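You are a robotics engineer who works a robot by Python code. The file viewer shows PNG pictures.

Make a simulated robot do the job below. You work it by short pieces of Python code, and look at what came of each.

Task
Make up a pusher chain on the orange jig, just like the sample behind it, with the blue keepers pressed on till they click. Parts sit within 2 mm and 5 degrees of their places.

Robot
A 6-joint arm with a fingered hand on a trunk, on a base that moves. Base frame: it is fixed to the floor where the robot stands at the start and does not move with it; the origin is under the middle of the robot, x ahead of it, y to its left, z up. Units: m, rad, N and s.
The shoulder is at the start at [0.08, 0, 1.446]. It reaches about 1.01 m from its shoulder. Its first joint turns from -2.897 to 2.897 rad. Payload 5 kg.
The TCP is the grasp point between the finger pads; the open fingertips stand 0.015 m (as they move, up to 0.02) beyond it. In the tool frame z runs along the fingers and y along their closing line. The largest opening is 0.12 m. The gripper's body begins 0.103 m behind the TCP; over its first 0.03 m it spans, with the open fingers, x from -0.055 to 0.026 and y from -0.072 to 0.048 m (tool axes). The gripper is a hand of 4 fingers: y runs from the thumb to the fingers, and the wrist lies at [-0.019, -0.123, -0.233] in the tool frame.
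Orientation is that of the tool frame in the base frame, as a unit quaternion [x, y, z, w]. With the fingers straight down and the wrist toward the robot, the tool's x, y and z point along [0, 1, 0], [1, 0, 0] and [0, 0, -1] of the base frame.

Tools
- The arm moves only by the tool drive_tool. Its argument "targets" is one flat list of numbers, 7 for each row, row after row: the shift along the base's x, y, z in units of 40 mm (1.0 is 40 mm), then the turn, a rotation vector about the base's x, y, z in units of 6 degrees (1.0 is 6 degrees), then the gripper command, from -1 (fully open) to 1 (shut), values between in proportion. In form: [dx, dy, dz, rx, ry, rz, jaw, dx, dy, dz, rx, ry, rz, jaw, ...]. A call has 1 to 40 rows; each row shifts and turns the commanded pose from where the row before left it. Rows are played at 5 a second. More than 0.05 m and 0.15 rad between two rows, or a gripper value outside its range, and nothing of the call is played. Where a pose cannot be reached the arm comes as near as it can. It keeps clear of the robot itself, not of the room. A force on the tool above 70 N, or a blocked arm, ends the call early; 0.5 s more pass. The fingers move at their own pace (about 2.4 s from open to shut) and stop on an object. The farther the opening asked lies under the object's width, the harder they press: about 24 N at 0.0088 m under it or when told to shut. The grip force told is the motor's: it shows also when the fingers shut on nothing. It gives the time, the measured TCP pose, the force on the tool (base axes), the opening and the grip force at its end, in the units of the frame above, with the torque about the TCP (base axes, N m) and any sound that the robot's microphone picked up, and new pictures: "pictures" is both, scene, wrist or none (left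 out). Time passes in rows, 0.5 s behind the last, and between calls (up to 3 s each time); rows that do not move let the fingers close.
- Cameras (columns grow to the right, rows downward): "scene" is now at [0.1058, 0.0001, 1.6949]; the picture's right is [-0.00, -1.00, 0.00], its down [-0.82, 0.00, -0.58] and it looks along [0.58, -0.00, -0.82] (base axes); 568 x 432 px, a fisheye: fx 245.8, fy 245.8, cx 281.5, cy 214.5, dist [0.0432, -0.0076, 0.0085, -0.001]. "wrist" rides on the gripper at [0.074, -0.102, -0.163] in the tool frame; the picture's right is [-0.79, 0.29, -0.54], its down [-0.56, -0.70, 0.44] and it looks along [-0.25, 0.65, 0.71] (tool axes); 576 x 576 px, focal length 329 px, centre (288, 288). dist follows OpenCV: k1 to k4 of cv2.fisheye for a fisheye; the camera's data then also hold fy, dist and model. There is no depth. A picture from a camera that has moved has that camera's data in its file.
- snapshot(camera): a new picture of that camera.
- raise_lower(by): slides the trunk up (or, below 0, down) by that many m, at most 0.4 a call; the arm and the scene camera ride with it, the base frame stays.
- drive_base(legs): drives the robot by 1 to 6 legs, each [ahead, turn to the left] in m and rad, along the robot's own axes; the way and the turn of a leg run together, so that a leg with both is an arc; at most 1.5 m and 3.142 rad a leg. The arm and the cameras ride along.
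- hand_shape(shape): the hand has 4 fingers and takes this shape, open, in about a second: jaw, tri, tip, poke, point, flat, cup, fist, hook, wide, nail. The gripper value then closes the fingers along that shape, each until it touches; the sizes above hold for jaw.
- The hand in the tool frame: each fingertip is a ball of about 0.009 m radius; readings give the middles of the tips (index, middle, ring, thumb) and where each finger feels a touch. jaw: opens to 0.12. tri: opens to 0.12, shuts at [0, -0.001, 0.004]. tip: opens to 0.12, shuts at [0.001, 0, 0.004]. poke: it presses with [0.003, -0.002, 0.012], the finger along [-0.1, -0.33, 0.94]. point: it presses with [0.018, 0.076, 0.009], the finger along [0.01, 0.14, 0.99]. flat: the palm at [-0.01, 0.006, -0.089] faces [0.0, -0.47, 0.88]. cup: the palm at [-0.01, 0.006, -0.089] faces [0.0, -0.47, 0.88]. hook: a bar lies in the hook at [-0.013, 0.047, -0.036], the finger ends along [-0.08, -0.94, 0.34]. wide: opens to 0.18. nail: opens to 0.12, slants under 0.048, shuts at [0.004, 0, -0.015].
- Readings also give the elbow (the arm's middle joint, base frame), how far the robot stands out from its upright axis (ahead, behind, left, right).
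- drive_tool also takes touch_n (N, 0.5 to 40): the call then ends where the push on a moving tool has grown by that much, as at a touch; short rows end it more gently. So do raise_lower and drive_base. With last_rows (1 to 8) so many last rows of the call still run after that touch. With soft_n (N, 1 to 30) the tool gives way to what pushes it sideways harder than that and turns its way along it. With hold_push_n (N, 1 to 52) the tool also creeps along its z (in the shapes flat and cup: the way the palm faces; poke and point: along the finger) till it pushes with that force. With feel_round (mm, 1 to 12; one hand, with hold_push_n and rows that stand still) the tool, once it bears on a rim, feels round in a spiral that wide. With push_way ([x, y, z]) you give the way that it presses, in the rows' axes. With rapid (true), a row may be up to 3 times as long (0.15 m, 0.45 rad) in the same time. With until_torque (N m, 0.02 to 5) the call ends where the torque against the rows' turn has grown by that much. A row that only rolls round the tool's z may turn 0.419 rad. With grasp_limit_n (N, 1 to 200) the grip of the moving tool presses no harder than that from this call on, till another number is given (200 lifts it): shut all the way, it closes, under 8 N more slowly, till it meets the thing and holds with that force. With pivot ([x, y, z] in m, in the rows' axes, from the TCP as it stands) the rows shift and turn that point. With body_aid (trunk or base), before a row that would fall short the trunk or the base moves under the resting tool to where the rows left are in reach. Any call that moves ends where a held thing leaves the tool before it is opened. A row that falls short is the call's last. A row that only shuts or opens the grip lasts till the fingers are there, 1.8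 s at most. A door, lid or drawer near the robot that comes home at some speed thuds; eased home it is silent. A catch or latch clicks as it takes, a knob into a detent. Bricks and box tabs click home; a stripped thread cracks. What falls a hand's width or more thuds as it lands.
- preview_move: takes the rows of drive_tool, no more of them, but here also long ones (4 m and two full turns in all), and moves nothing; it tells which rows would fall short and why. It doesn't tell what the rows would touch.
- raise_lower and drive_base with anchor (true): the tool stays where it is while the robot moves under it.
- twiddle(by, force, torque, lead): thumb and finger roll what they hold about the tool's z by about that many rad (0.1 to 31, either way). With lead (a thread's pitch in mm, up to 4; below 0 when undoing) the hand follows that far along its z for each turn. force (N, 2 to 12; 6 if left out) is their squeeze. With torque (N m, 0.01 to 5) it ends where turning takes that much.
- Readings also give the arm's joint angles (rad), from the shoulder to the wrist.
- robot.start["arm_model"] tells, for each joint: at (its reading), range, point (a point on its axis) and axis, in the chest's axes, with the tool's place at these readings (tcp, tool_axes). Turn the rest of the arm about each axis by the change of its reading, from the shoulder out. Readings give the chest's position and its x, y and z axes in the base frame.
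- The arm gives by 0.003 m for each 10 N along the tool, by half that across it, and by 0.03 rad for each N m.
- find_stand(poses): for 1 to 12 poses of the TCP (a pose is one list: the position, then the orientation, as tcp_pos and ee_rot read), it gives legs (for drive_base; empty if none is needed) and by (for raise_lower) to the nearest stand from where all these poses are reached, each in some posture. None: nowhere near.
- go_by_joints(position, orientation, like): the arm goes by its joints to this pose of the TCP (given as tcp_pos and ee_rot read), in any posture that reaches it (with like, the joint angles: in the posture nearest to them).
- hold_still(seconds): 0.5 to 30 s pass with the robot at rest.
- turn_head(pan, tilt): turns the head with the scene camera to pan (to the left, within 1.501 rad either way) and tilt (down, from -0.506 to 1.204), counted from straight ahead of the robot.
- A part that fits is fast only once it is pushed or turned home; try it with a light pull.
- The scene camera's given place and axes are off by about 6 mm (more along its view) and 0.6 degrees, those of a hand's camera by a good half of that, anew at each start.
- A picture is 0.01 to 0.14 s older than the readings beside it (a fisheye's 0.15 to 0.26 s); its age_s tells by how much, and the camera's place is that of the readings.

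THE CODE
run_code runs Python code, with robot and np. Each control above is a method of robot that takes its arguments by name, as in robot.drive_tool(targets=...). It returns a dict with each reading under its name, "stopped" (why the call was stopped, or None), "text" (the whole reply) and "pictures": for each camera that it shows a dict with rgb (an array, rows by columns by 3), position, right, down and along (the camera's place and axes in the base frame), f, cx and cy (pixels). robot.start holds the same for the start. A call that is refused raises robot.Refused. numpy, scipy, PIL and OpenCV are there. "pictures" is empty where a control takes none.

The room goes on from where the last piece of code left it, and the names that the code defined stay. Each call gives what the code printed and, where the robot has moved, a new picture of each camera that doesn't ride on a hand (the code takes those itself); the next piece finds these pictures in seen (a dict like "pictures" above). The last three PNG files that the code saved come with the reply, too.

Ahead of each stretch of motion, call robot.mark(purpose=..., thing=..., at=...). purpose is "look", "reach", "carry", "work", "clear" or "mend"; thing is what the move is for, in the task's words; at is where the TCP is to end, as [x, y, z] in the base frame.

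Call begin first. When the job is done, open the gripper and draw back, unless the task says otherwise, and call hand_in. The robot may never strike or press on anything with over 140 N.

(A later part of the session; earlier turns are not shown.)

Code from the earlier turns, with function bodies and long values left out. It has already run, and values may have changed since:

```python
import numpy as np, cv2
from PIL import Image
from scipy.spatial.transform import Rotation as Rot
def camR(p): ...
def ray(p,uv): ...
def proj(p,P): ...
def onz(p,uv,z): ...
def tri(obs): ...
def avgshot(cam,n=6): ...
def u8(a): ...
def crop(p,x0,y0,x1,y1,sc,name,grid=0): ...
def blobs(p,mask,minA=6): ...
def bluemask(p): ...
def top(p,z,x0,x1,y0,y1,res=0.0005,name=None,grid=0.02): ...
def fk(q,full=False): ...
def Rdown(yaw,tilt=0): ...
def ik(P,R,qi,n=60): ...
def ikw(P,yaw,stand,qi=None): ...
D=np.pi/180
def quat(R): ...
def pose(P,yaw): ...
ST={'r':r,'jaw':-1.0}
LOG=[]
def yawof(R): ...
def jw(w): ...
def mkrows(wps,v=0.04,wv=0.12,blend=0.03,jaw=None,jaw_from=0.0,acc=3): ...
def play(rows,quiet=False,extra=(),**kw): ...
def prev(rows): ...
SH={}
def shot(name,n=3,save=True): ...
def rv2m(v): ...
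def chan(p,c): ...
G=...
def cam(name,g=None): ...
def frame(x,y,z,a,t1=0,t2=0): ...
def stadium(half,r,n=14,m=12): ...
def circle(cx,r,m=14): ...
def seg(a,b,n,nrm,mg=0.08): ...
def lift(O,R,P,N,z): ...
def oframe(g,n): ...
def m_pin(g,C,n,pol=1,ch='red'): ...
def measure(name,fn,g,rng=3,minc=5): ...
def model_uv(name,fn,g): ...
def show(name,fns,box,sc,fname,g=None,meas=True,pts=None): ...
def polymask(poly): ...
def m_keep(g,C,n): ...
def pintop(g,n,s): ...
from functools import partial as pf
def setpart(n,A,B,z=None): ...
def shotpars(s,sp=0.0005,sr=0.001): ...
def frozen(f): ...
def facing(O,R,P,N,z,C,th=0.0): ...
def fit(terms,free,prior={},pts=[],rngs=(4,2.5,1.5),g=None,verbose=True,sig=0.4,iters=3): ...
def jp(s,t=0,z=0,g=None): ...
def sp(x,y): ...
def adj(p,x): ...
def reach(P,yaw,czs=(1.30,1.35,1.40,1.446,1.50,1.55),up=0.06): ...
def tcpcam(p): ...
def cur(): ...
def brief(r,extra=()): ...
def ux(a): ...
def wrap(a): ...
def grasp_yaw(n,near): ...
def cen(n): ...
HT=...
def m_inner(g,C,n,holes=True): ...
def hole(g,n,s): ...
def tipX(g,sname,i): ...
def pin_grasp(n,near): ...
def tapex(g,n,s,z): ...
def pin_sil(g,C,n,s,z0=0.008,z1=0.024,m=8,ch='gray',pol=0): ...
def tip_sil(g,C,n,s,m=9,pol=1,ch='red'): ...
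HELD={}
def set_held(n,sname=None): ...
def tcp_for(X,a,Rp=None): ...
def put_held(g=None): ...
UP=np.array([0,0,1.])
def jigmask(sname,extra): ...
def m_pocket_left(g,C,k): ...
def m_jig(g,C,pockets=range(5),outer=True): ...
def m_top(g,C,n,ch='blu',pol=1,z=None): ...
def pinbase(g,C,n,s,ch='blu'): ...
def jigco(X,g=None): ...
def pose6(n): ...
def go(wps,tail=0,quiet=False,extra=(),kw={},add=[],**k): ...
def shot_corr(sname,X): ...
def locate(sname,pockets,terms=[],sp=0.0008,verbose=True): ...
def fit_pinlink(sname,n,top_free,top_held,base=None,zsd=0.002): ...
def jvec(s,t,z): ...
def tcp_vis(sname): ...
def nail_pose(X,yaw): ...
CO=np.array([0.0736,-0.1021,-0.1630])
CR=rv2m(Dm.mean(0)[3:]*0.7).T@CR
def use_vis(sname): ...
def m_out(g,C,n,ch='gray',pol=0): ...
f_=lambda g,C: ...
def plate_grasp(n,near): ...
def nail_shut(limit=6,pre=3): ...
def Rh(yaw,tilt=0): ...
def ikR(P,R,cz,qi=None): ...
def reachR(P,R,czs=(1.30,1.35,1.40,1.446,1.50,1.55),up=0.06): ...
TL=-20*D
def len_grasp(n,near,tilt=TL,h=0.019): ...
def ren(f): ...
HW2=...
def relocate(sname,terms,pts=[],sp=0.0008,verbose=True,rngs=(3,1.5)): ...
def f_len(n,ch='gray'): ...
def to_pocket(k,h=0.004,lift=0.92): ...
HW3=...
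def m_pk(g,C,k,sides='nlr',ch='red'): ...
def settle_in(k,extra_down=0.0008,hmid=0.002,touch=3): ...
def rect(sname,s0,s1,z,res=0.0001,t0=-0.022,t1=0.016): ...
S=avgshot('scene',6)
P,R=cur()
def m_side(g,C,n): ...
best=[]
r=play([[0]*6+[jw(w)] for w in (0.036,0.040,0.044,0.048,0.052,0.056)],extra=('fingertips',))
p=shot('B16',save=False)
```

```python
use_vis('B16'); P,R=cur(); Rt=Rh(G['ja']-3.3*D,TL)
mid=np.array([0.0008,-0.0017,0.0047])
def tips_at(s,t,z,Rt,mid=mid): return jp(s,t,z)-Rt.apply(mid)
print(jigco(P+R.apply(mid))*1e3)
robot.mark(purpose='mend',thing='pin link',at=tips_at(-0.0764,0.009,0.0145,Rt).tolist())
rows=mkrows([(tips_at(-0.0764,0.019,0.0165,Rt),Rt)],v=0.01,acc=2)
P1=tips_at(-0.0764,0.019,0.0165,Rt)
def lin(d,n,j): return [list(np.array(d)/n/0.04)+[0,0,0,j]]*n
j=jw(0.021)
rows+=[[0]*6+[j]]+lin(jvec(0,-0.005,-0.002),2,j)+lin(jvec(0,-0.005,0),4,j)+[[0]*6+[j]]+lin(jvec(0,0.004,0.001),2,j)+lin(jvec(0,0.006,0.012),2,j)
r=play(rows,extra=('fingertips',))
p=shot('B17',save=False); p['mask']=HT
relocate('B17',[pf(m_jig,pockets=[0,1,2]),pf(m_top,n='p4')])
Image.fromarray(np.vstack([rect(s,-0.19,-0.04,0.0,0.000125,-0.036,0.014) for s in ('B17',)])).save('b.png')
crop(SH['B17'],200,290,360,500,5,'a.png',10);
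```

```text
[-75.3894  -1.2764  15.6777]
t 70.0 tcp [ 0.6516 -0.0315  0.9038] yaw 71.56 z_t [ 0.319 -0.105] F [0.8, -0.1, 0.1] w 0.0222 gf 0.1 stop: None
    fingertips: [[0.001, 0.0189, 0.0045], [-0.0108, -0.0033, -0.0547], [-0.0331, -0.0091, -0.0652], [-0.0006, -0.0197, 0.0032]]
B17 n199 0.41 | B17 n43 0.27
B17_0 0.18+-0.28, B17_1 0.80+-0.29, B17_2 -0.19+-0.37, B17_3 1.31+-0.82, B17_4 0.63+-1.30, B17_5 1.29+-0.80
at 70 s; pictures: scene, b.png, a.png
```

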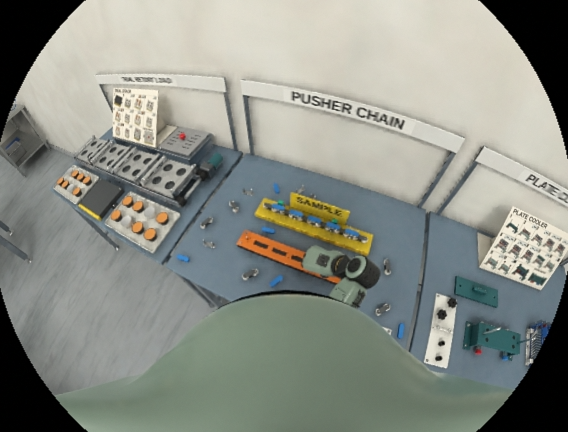

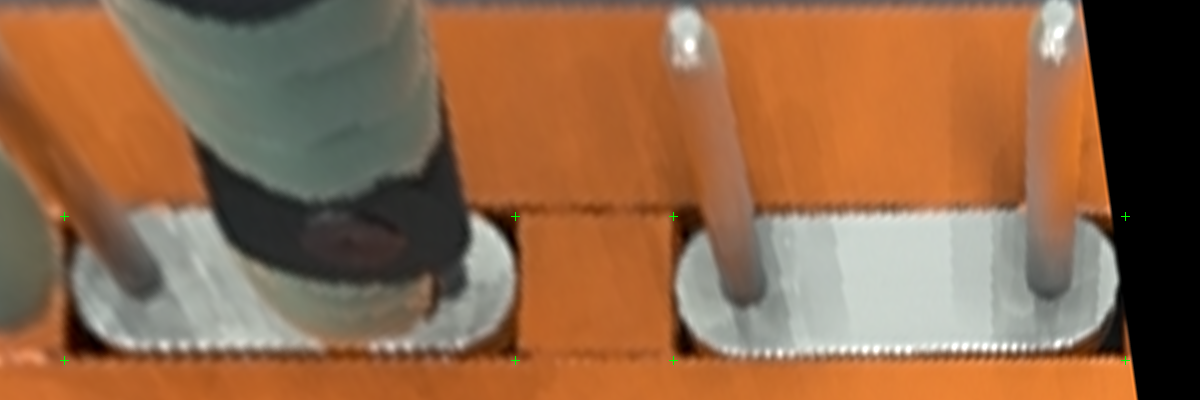

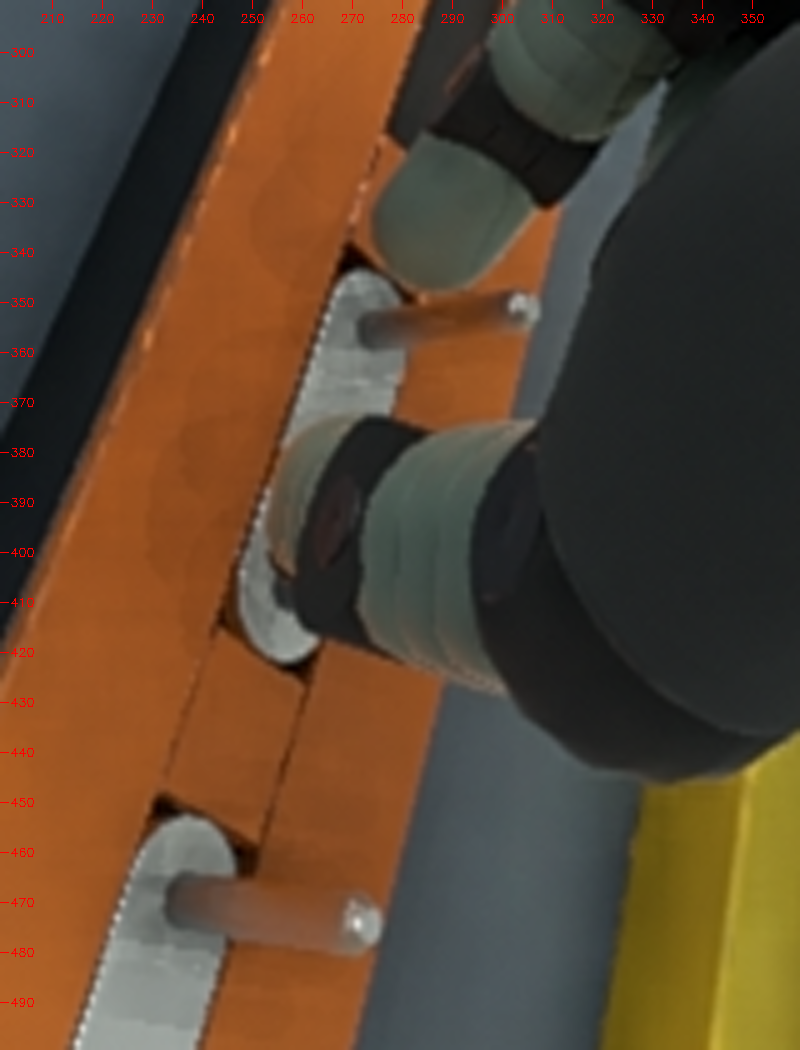

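```python
G['p3z']=G['p4z']; G['p3r']=G['p3p']=0; G['p3x'],G['p3y']=jp(-0.0765)[:2]; G['p3a']=G['ja']
fit([('B17',pf(m_top,n='p3'))],['p3x','p3y','p3a'],{},rngs=(2,1.5)); print(jigco(cen('p3'))*1e3)
CMD={}
def cmd_reset(): P,R=cur(); CMD.update(P=P,R=R)
cmd_reset()
def mkrows(wps,v=0.04,wv=0.12,blend=0.03,jaw=None,jaw_from=0.0,acc=3,dec=None):
    P0,R0=CMD['P'],CMD['R']; Ps=[P0];Rs=[R0]; dec=dec or acc
    for P,R in wps:
        Ps.append(np.array(P,float)); Rs.append(Rs[-1] if R is None else (Rot.from_matrix(Rdown(R)) if np.isscalar(R) else R))
    seg=[max(np.linalg.norm(Ps[i+1]-Ps[i])/v,(Rs[i+1]*Rs[i].inv()).magnitude()/wv,1e-6) for i in range(len(Ps)-1)]
    S=np.r_[0,np.cumsum(seg)]; N=1500; s=np.linspace(0,S[-1],N)
    PP=np.stack([np.interp(s,S,np.array(Ps)[:,k]) for k in range(3)],1)
    rv=np.array([(R*R0.inv()).as_rotvec() for R in Rs])
    for i in range(1,len(rv)):
        n=np.linalg.norm(rv[i])
        if n>1e-6:
            alt=rv[i]*(n-2*np.pi)/n
            if np.linalg.norm(alt-rv[i-1])<np.linalg.norm(rv[i]-rv[i-1]): rv[i]=alt
    RV=np.stack([np.interp(s,S,rv[:,k]) for k in range(3)],1)
    h=int(min(N//2-2,blend/v/S[-1]*N))
    if h>1 and len(Ps)>2:
        k=np.hanning(2*h+1); k/=k.sum()
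        def sm(A):
            E=np.vstack([2*A[0]-A[h:0:-1],A,2*A[-1]-A[-2:-h-2:-1]])
            return np.stack([np.convolve(E[:,c],k,'valid') for c in range(3)],1)
        PP=sm(PP);RV=sm(RV)
    n=1
    while True:
        sp=np.minimum(np.minimum(np.arange(1,n+1)/acc,(np.arange(n,0,-1)/dec)**(1.6 if dec>3 else 1)),1.0)
        if sp.sum()>=S[-1]-1e-9: break
        n+=1
    u=np.r_[0,np.cumsum(sp)]/sp.sum()*S[-1]
    p=np.stack([np.interp(u,s,PP[:,k]) for k in range(3)],1); q=Rot.from_rotvec(np.stack([np.interp(u,s,RV[:,k]) for k in range(3)],1))
    return [list((p[i+1]-p[i])/0.04)+list((q[i+1]*q[i].inv()).as_rotvec()/(6*D))+[ST['jaw'] if (jaw is None or i<jaw_from*n) else jaw] for i in range(n)]
def play(rows,quiet=False,extra=(),**kw):
    assert len(rows)<=40,len(rows)
    r=robot.drive_tool(targets=[float(x) for row in rows for x in row],**kw)
    ST['r']=r; ST['jaw']=rows[-1][6]; LOG.append({k:v for k,v in r.items() if k!='pictures'})
    if r['stopped'] or 'hold_push_n' in kw: cmd_reset()
    else:
        for row in rows: CMD['P']=CMD['P']+np.array(row[:3])*0.04; CMD['R']=Rot.from_rotvec(np.array(row[3:6])*6*D)*CMD['R']
    if not quiet or r['stopped']: brief(r,extra)
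    return r
def go(wps,tail=0,quiet=False,extra=(),kw={},add=[],**k):
    rows=mkrows(wps,**k); rows+=[[0]*6+[rows[-1][6]]]*tail+add
    return play(rows,quiet,extra,**kw)
def sync(k=1.0):
    P,R=cur(); e=P-CMD['P']; er=(R*CMD['R'].inv()).as_rotvec(); print('   seen - commanded (mm, mrad)',(e*1e3).round(1),(er*1e3).round(1))
    CMD['P']=CMD['P']+k*e; CMD['R']=Rot.from_rotvec(k*er)*CMD['R']
TIPC=np.array([0.0012,-0.0008,0.004])
Pg,Rg=len_grasp('p2',80*D); P,R=cur()
robot.mark(purpose='reach',thing='pin link',at=Pg.tolist())
wps=[(P+jvec(0.01,0.012,0.05),R),(Pg+0.075*UP,Rg),(Pg,Rg)]
r=go(wps,jaw=jw(0.054),jaw_from=0.2,dec=5,tail=1,extra=('fingertips',))
p=shot('C1'); p['mask']=HW2
show('C1',[pf(m_top,n='p2',ch='gray')],(200,290,350,450),6,'a.png',pts=[pintop(G,'p2',1),pintop(G,'p2',-1),tipX(G,'C1',0),tipX(G,'C1',3)]);
```

```text
B17 n30 0.16
p3x 669.71+-0.17, p3y -37.34+-0.20, p3a 75.10+-0.59 deg
[-77.0665  -0.3338  -1.2297]
t 73.9 tcp [0.7078 0.3932 0.8727] yaw 82.20 z_t [ 0.34  -0.048] F [0.5, 0.5, 0.6] w 0.0519 gf 0.0 stop: None
    fingertips: [[-0.0001, 0.0364, 0.0049], [-0.0108, -0.0033, -0.0547], [-0.0331, -0.0091, -0.0652], [-0.0001, -0.038, 0.0032]]
at 74 s; pictures: scene, w.png, a.png
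```

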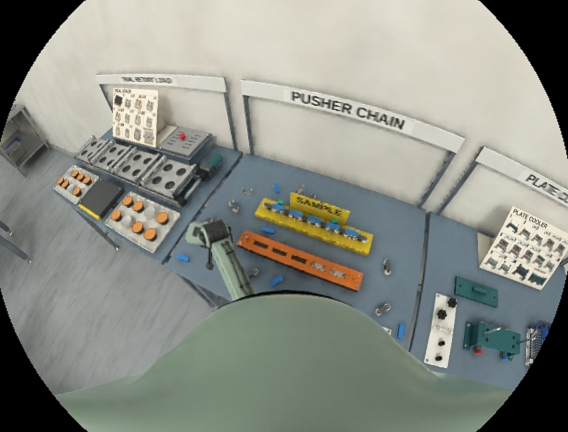

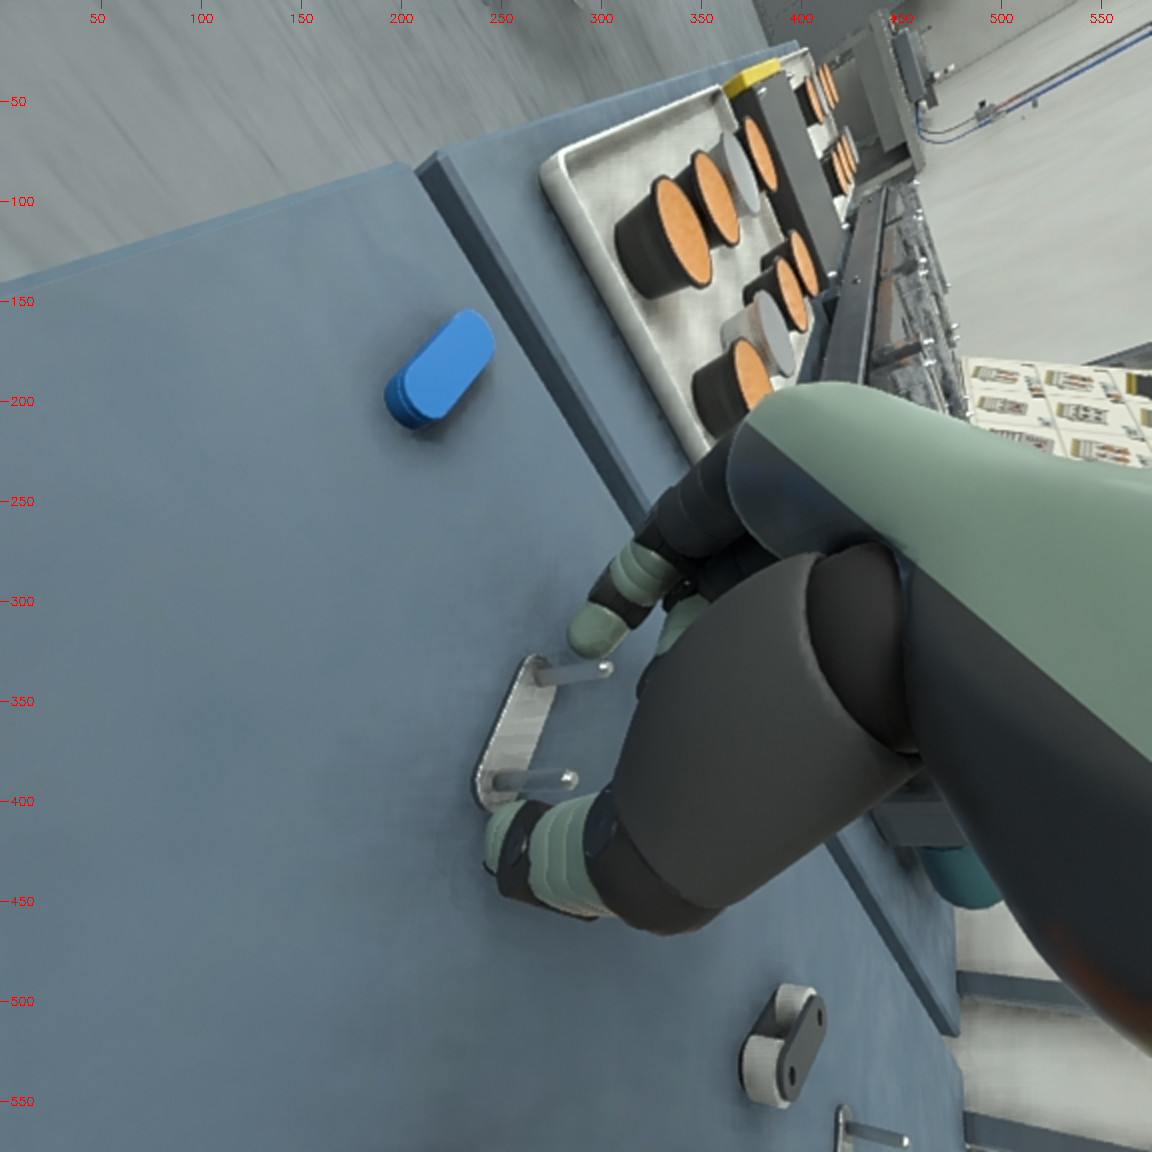

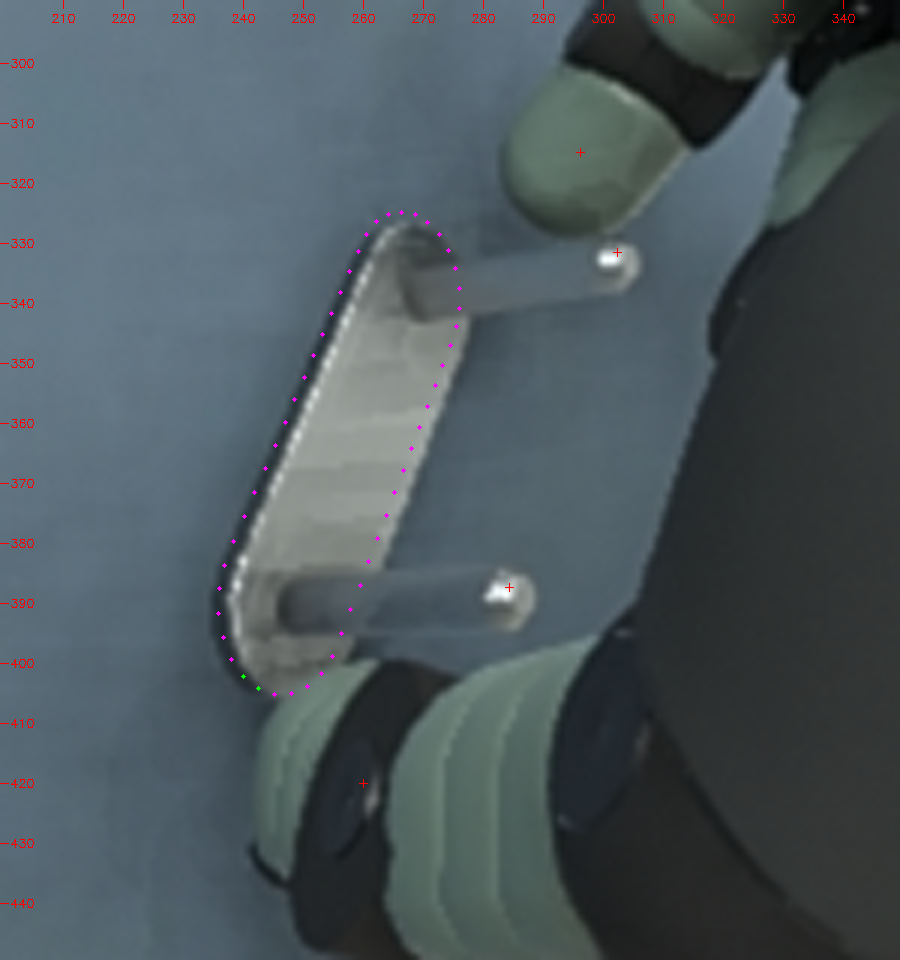

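```python
relocate('C1',[pf(m_top,n='p2',ch='gray'),pf(m_keep,n='k3'),pf(m_inner,n='i1',holes=False)],rngs=(4,2.5,1.5)); sync(0.0)
def pins_in_tool(n):
    P,R=cur(); o=[]
    for s in (1,-1):
        a=R.inv().apply(tapex(G,n,s,0.010)-P); b=R.inv().apply(tapex(G,n,s,0.025)-P); u=(0.004-a[2])/(b[2]-a[2]); o.append(np.r_[(a+u*(b-a))[:2],0.010+u*0.015])
    print('pins at the pinch line: x, y, height',(np.array(o)*1e3).round(1).tolist()); return np.array(o)
o=pins_in_tool('p2')
show('C1',[pf(m_top,n='p2',ch='gray')],(200,290,350,450),5,'a.png',pts=[pintop(G,'p2',1),pintop(G,'p2',-1),tipX(G,'C1',0),tipX(G,'C1',3)]);
```

```text
C1 n36 0.34 | C1 n51 0.27 | C1 n42 0.19
C1_0 -1.72+-0.18, C1_1 0.04+-0.33, C1_2 0.13+-0.28, C1_3 -0.34+-1.21, C1_4 -0.34+-0.91, C1_5 0.98+-0.84
   seen - commanded (mm, mrad) [-0.6  0.7 -0.7] [-2.2 -2.  -4.9]
pins at the pinch line: x, y, height [[0.6, 17.7, 18.5], [0.4, -20.4, 18.7]]
at 74 s; pictures: a.png
```

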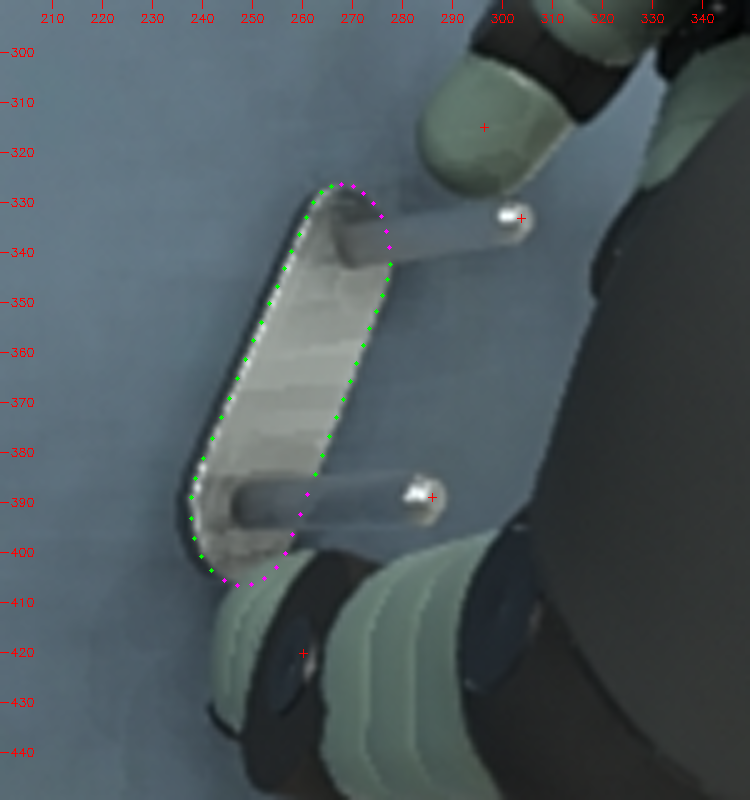

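```python
sync(0.5)
def shut_len(sname,n,refs,limit=7,d=(0,0,0)):
    rows=([list(np.array(d)/0.04)+[0,0,0,ST['jaw']]] if np.any(d) else [])+[[0]*6+[1.0]]
    r=play(rows,grasp_limit_n=limit,extra=('fingertips',))
    p=shot(sname,save=False); p['mask']=HW3
    relocate(sname,refs); sync(0.3)
    G[n+'z']=G['zb']; G[n+'r']=G[n+'p']=0
    fit([(sname,f_len(n))],pose6(n),{n+'z':(G['zb'],0.0001),n+'p':(0,0.005),n+'r':(0,0.02)},rngs=(3,2,1.5))
    set_held(n); print(HELD['t']); pins_in_tool(n)
    show(sname,[f_len(n)],(200,290,350,450),5,'a.png',pts=[pintop(G,n,1),pintop(G,n,-1)])
shut_len('C2','p2',[pf(m_keep,n='k3'),pf(m_inner,n='i1',holes=False)])
```

```text
seen - commanded (mm, mrad) [-0.6  0.7 -0.7] [-2.2 -2.  -4.9]
t 75.2 tcp [0.7081 0.3932 0.8729] yaw 82.19 z_t [ 0.341 -0.048] F [0.2, 0.2, 0.7] w 0.0398 gf 7.1 stop: None
    mean force: [-0.21, 0.15, 0.26]
    fingertips: [[-0.0007, 0.0283, 0.0048], [-0.0109, -0.004, -0.0607], [-0.0331, -0.0089, -0.0699], [-0.001, -0.0305, 0.0035]]
    touch: [[0.0016, 0.0215, 0.0044], -, -, [0.0017, -0.0237, 0.002]]
C2 n52 0.19 | C2 n42 0.18
C2_0 -1.57+-0.23, C2_1 0.10+-0.38, C2_2 -0.02+-0.32, C2_3 -0.41+-1.23, C2_4 -0.03+-1.03, C2_5 1.14+-0.99
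   seen - commanded (mm, mrad) [ 0.1  0.4 -0.3] [-0.8 -1.3 -2.3]
C2 n53 0.23
p2x 705.92+-0.16, p2y 392.89+-0.19, p2z 850.31+-0.10, p2a 82.64+-0.44 deg, p2r -0.94+-0.68 deg, p2p -0.01+-0.26 deg
[ 0.0082 -0.0005  0.021 ]
pins at the pinch line: x, y, height [[2.4, 18.5, 17.9], [2.2, -19.6, 18.1]]
at 75 s; pictures: scene, a.png
```

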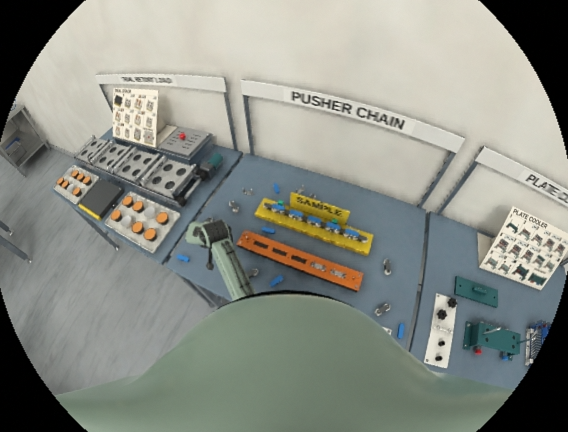

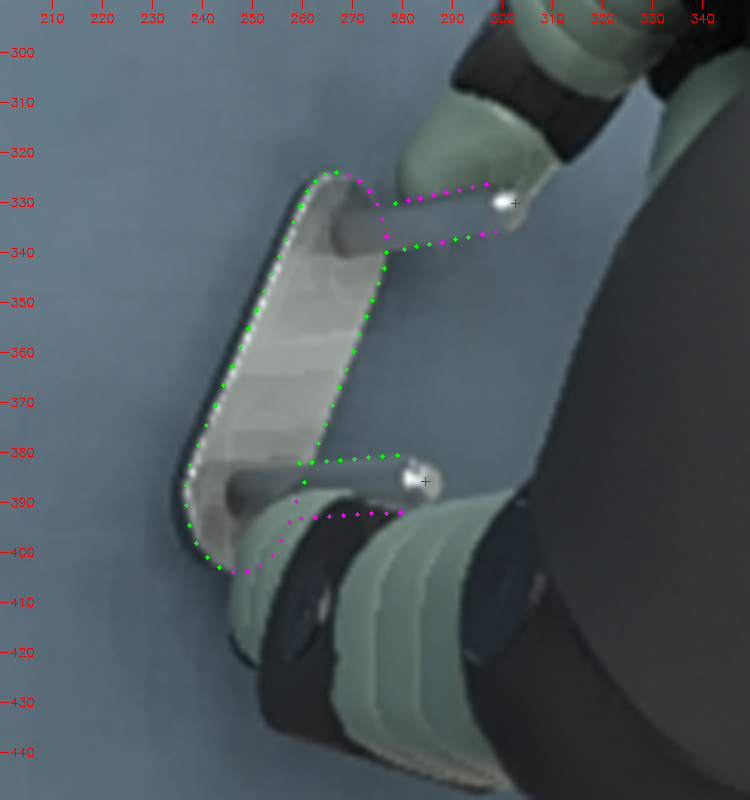

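```python
robot.mark(purpose='mend',thing='pin link',at=CMD['P'].tolist())
P,R=cur(); d=R.apply([1,0,0]); d[2]=0; d/=np.linalg.norm(d)
r=play([[0]*6+[jw(0.049)],list(d*0.0020/0.04)+[0,0,0,jw(0.049)],[0]*6+[jw(0.049)]])
p=shot('C3',save=False); p['mask']=HW2
relocate('C3',[pf(m_keep,n='k3'),pf(m_inner,n='i1',holes=False)]); sync(0.3)
G['p2r']=G['p2p']=0
fit([('C3',f_len('p2'))],['p2x','p2y','p2a'],{},rngs=(3,2,1.5)); o=pins_in_tool('p2')
```

```text
t 76.8 tcp [0.7048 0.3946 0.8736] yaw 82.34 z_t [ 0.341 -0.047] F [0.3, -0.6, -0.7] w 0.0509 gf 0.2 stop: None
C3 n52 0.36 | C3 n42 0.20
C3_0 -0.61+-0.22, C3_1 -0.53+-0.39, C3_2 -0.42+-0.32, C3_3 -0.43+-1.24, C3_4 0.36+-1.03, C3_5 -0.32+-0.99
   seen - commanded (mm, mrad) [-0.2  0.6  0. ] [-0.9 -0.6 -0.5]
C3 n49 0.30
p2x 705.97+-0.13, p2y 392.79+-0.17, p2a 82.33+-0.45 deg
pins at the pinch line: x, y, height [[-0.6, 18.1, 19.2], [-0.6, -20.0, 19.2]]
at 77 s; pictures: scene
```

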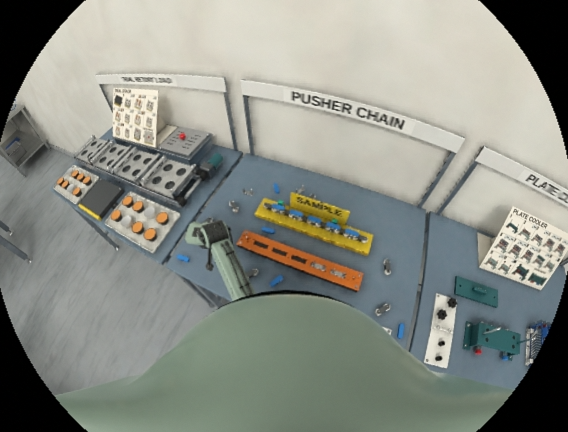

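```python
shut_len('C4','p2',[pf(m_keep,n='k3'),pf(m_inner,n='i1',holes=False)],limit=5,d=-0.0003*d)
```

```text
t 78.3 tcp [0.704  0.3932 0.8728] yaw 82.33 z_t [ 0.339 -0.049] F [-0.4, 0.4, -0.4] w 0.039 gf 5.0 stop: None
    fingertips: [[0.0005, 0.0282, 0.0049], [-0.0113, -0.0054, -0.0613], [-0.0324, -0.0075, -0.0725], [-0.0006, -0.0295, 0.0036]]
    touch: [[0.0016, 0.0223, 0.0047], -, -, [0.0001, -0.0218, 0.0043]]
C4 n52 0.36 | C4 n42 0.16
C4_0 0.17+-0.23, C4_1 0.64+-0.39, C4_2 0.88+-0.33, C4_3 0.57+-1.24, C4_4 -1.02+-1.04, C4_5 0.43+-1.00
   seen - commanded (mm, mrad) [-0.3  0.5  0.8] [-1.2  0.7 -0.1]
C4 n51 0.27
p2x 706.36+-0.16, p2y 393.71+-0.21, p2z 850.31+-0.10, p2a 83.78+-0.46 deg, p2r -0.74+-0.67 deg, p2p 0.02+-0.27 deg
[0.0062 0.0001 0.0228]
pins at the pinch line: x, y, height [[0.1, 19.1, 19.7], [-1.0, -19.0, 20.2]]
at 78 s; pictures: scene, a.png
```

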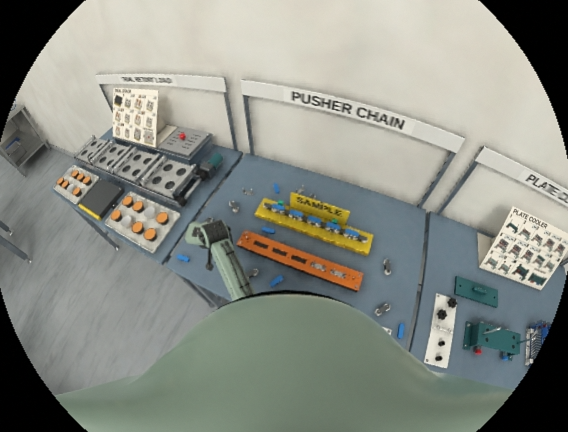

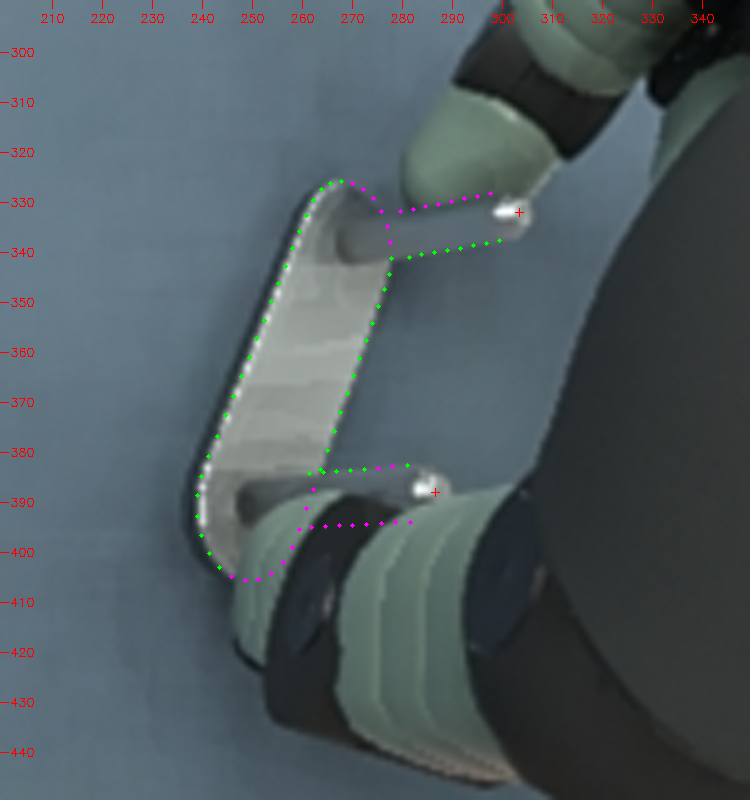

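```python
def held_depth(dz):
    """move the held part along its line of sight so that it is dz higher in the world"""
    P,R=cur(); v=HELD['t']-(CO+CR@np.array([G['mx'],G['my'],G['mz']])); vz=R.apply(v)[2]; HELD['t']=HELD['t']+v*dz/vz
held_depth(cur()[0][2]-CMD['P'][2]); print(HELD['t'])
def to_pocket(k,h=0.0035,lift=0.918,t=0.0):
    Pt,Rt=tcp_for(jp((2-k)*0.0762,t,h),G['ja']); P,R=CMD['P'],CMD['R']; dz=lift-G['jz']-h
    robot.mark(purpose='carry',thing='pin link',at=(Pt-0.0045*UP).tolist())
    return [(np.r_[P[:2],Pt[2]+dz],R),(Pt+dz*UP,Rt),(Pt,Rt)]
def look_pocket(sname,k,refs,ksync=0.6,zsd=0.0003):
    n=HELD['n']; p=shot(sname,save=False); p['mask']=HW3
    relocate(sname,[pf(m_jig,pockets=list(range(k))),pf(m_pk,k=k,sides='r')]+[pf(m_top,n=q) for q in refs]); sync(ksync)
    put_held(); print('by hand',(jigco(cen(n))*1e3).round(2))
    fit([(sname,f_len(n,'blu'))],pose6(n),{n+'z':(G[n+'z'],zsd),n+'p':(G[n+'p'],0.02),n+'r':(G[n+'r'],0.05)},rngs=(3,2,1.5))
    print('seen: off the pocket middle',((jigco(cen(n))-[(2-k)*0.0762,0,0])*1e3).round(2),'angle %.1f'%((G[n+'a']-G['ja'])/D)); set_held(n)
    s=(2-k)*0.0762; Image.fromarray(rect(sname,s-0.11,s+0.04,0.0,0.000125,-0.036,0.014)).save('b.png')
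    show(sname,[f_len(n,'blu')],(210,300,340,470),5,'a.png',pts=[pintop(G,n,1),pintop(G,n,-1)])
r=go(to_pocket(2),v=0.035,blend=0.035,dec=5,tail=2,extra=('fingertips',))
look_pocket('C5',2,['p3','p4'])
```

```text
[ 0.0064 -0.0003  0.0221]
t 82.2 tcp [0.6887 0.0381 0.8998] yaw 73.85 z_t [ 0.319 -0.095] F [-0.2, -0.2, -0.9] w 0.0375 gf 5.6 stop: None
    mean force: [0.14, 0.21, -0.13]
    fingertips: [[0.0005, 0.0282, 0.0049], [-0.0109, -0.0039, -0.0674], [-0.0332, -0.0057, -0.0759], [-0.0007, -0.0303, 0.0042]]
    touch: [[0.0005, 0.022, 0.0053], -, -, [-0.0007, -0.0215, 0.0039]]
C5 n157 0.34 | C5 n5 0.54 | C5 n46 0.28 | C5 n0 -1.00
C5_0 -0.72+-0.25, C5_1 -0.68+-0.26, C5_2 -0.02+-0.33, C5_3 0.41+-0.89, C5_4 0.91+-1.32, C5_5 0.45+-0.80
   seen - commanded (mm, mrad) [-0.2 -0.4  0.7] [ 0.2 -1.3  4.2]
by hand [-0.46  0.07  4.21]
C5 n45 0.11
p2x 689.20+-0.32, p2y 36.35+-0.24, p2z 876.66+-0.30, p2a 76.47+-0.63 deg, p2r -1.48+-0.98 deg, p2p 0.05+-0.53 deg
seen: off the pocket middle [-0.85 -0.2   4.2 ] angle 1.4
at 82 s; pictures: scene, b.png, a.png
```

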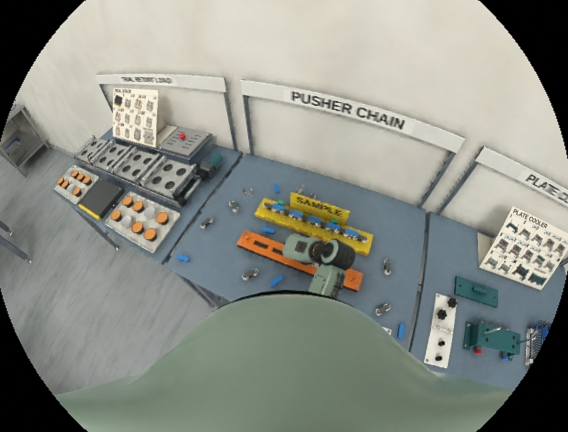

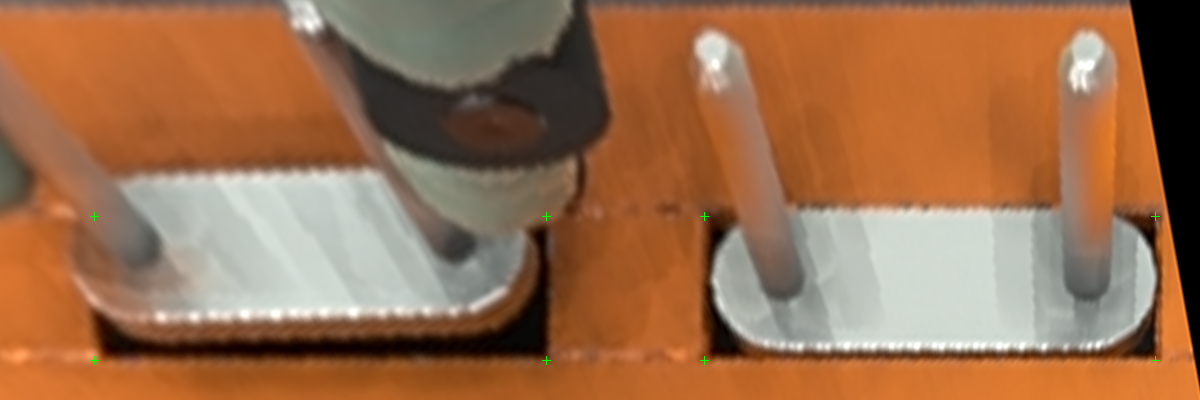

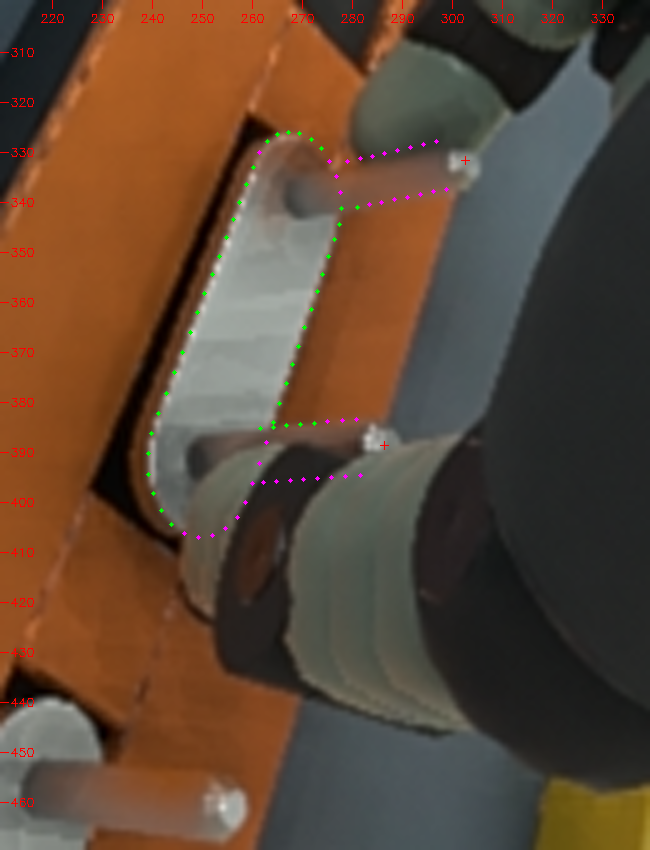

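```python
def lower_in(k,zend=0.0,aim=(-0.0003,0.0)):
    n=HELD['n']; P,R=cur(); X=jigco(cen(n)); da=G['ja']-G[n+'a']; Rt=Rot.from_rotvec([0,0,da])*CMD['R']
    Pt=jp((2-k)*0.0762+aim[0],aim[1],0)-Rt.apply(HELD['t'])
    return go([(Pt+min(X[2],0.003)*UP,Rt),(Pt+zend*UP,Rt)],v=0.0015,wv=0.012,acc=1,blend=0.0003,tail=1,extra=('fingertips',))
r=lower_in(2)
look_pocket('C6',2,['p3'],ksync=0.3,zsd=0.0005)
```

```text
t 83.6 tcp [0.6877 0.0382 0.8968] yaw 72.49 z_t [ 0.318 -0.102] F [0.7, 0.1, -0.6] w 0.0375 gf 4.9 stop: None
    fingertips: [[0.0005, 0.0282, 0.0049], [-0.0109, -0.0039, -0.0674], [-0.0332, -0.0057, -0.0759], [-0.0007, -0.0303, 0.0042]]
    touch: [[0.0011, 0.0222, 0.0049], -, -, [-0.0017, -0.0222, 0.0039]]
C6 n156 0.41 | C6 n5 0.58 | C6 n46 0.34
C6_0 -0.08+-0.25, C6_1 -0.66+-0.26, C6_2 -0.38+-0.33, C6_3 0.08+-0.88, C6_4 1.33+-1.32, C6_5 1.01+-0.83
   seen - commanded (mm, mrad) [-0.5 -0.4  0.8] [ 0.4 -0.7  2.9]
by hand [-0.77  0.39  0.78]
C6 n49 0.24
p2x 689.14+-0.50, p2y 36.18+-0.31, p2z 873.21+-0.49, p2a 74.98+-0.58 deg, p2r -2.37+-0.91 deg, p2p 0.54+-0.64 deg
seen: off the pocket middle [-1.02 -0.18  0.75] angle -0.1
at 84 s; pictures: scene, b.png, a.png
```

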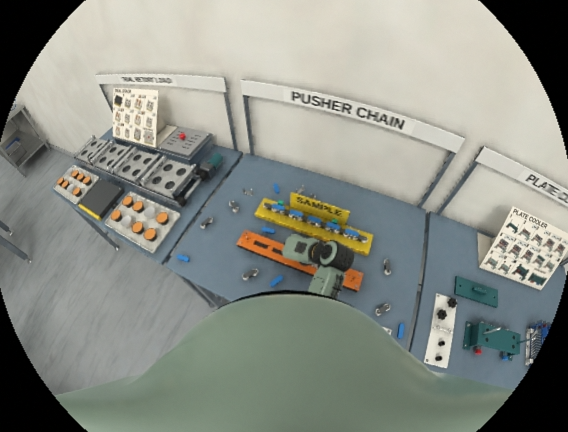

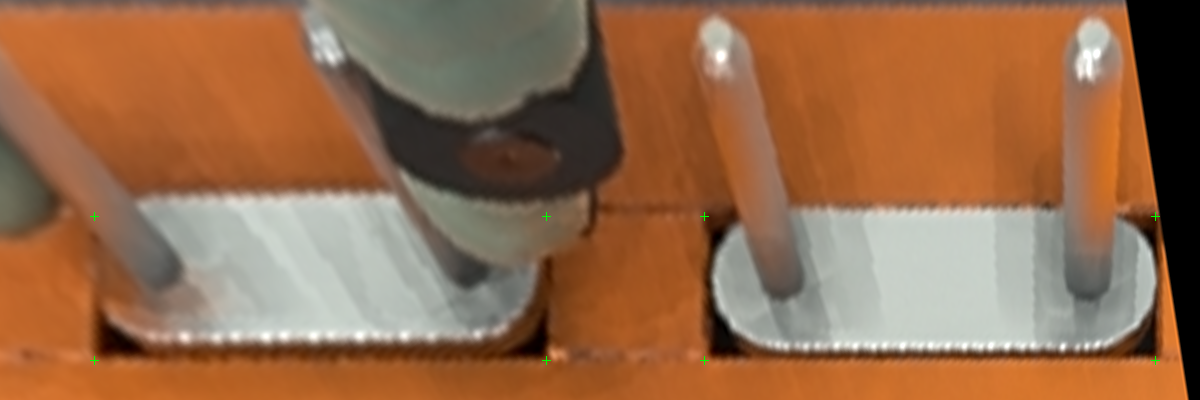

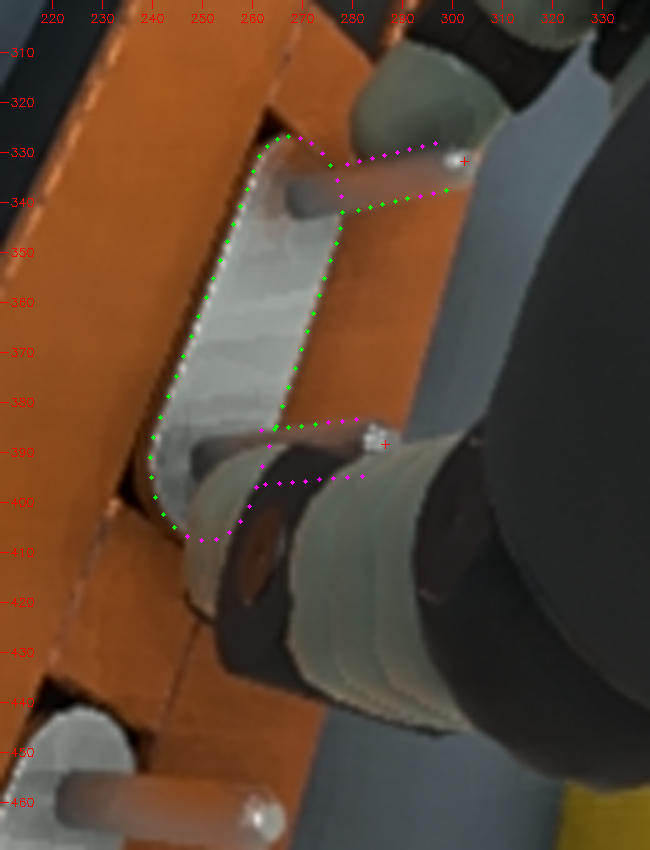

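```python
C=CMD['P']
r=go([(C+jvec(0.0006,0,0),None),(C+jvec(0.0006,0,-0.0015),None)],v=0.001,acc=1,blend=0.0002,extra=('fingertips',))
look_pocket('C7',2,['p3'],ksync=0.3,zsd=0.0005)
```

```text
t 84.4 tcp [0.6881 0.0389 0.8934] yaw 72.67 z_t [ 0.318 -0.1  ] F [0.7, -1.4, 0.2] w 0.0374 gf 4.9 stop: None
    fingertips: [[0.0005, 0.0282, 0.0049], [-0.0109, -0.0039, -0.0674], [-0.0332, -0.0057, -0.0759], [0.001, -0.0305, 0.0043]]
    touch: [[0.0006, 0.0215, 0.0051], -, -, [-0.0004, -0.0222, 0.004]]
C7 n151 0.46 | C7 n5 0.76 | C7 n42 0.27
C7_0 0.68+-0.26, C7_1 -0.20+-0.26, C7_2 -0.10+-0.35, C7_3 0.82+-0.88, C7_4 0.30+-1.33, C7_5 -0.14+-0.83
   seen - commanded (mm, mrad) [ 0.9  0.2 -1. ] [ 1.4 -1.5  4.1]
by hand [ 0.35 -1.26 -2.25]
C7 n51 0.14
p2x 690.19+-0.50, p2y 37.30+-0.27, p2z 870.24+-0.49, p2a 73.96+-0.63 deg, p2r -2.04+-0.82 deg, p2p 0.12+-0.56 deg
seen: off the pocket middle [ 0.32 -0.91 -2.22] angle -1.1
at 84 s; pictures: scene, b.png, a.png
```

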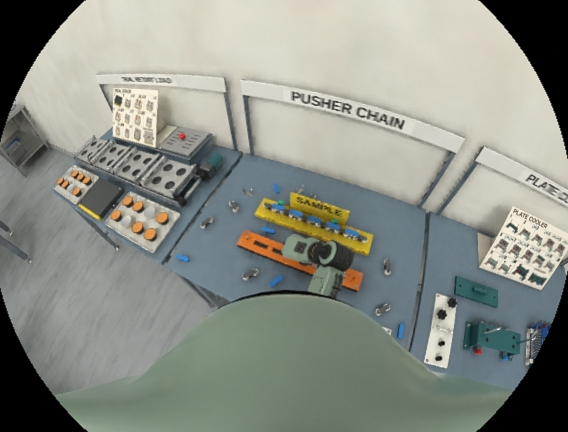

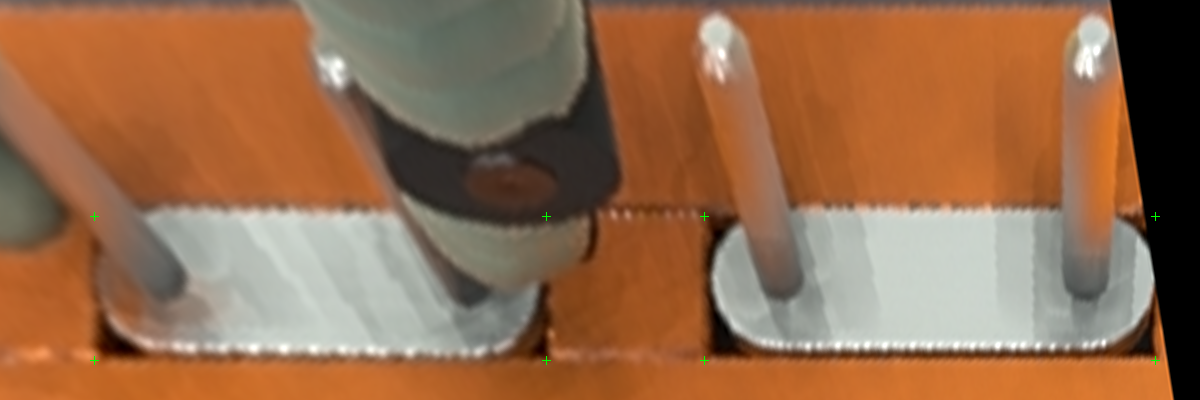

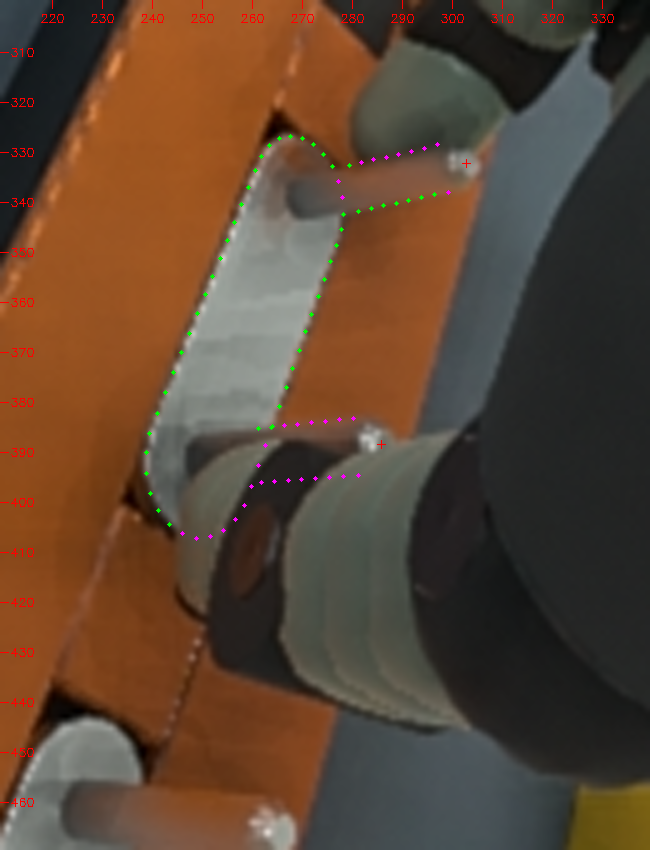

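```python
def seat(n,k):
    G[n+'z']=G['p4z']; G[n+'r']=G[n+'p']=0; G[n+'x'],G[n+'y']=jp((2-k)*0.0762)[:2]; G[n+'a']=G['ja']
robot.mark(purpose='clear',thing='pin link',at=(CMD['P']+0.04*UP).tolist())
r=play([[0]*6+[jw(0.054)]])
p=shot('C8',save=False); p['mask']=HW2; seat('p2',2)
relocate('C8',[pf(m_jig,pockets=[0,1]),pf(m_top,n='p3')]); fit([('C8',pf(m_top,n='p2'))],['p2x','p2y','p2a'],{},rngs=(2,1.5)); print(jigco(cen('p2'))*1e3)
Image.fromarray(rect('C8',-0.11,0.04,0.0,0.000125,-0.036,0.014)).save('b.png')
TIPC=np.array([-0.0002,-0.0006,0.004])
Pg,Rg=len_grasp('p1',80*D); C=CMD['P']
wps=[(C+0.075*UP,None),(Pg+[-0.03,0,0.105],Rg),(Pg+0.05*UP,Rg),(Pg,Rg)]
prev(mkrows(wps,dec=5))
```

```text
t 86.0 tcp [0.688  0.0391 0.8935] yaw 72.65 z_t [ 0.318 -0.1  ] F [0.0, -0.7, -0.1] w 0.0534 gf 0.0 stop: None
    mean force: [-0.01, -0.2, 0.11]
C8 n148 0.48 | C8 n43 0.19
C8_0 0.51+-0.26, C8_1 -0.33+-0.27, C8_2 -0.04+-0.35, C8_3 0.96+-0.90, C8_4 0.31+-1.33, C8_5 -0.17+-0.84
C8 n42 0.29
p2x 688.90+-0.13, p2y 36.79+-0.25, p2a 73.92+-0.56 deg
[-0.4987  0.2044 -1.2297]
every row is in reach
fingertips at the last pose, as now bent (base frame): [[0.993, 0.334, 0.868], [0.977, 0.295, 0.929], [0.993, 0.289, 0.946], [0.983, 0.261, 0.869]]
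at 86 s; pictures: scene, b.png
```

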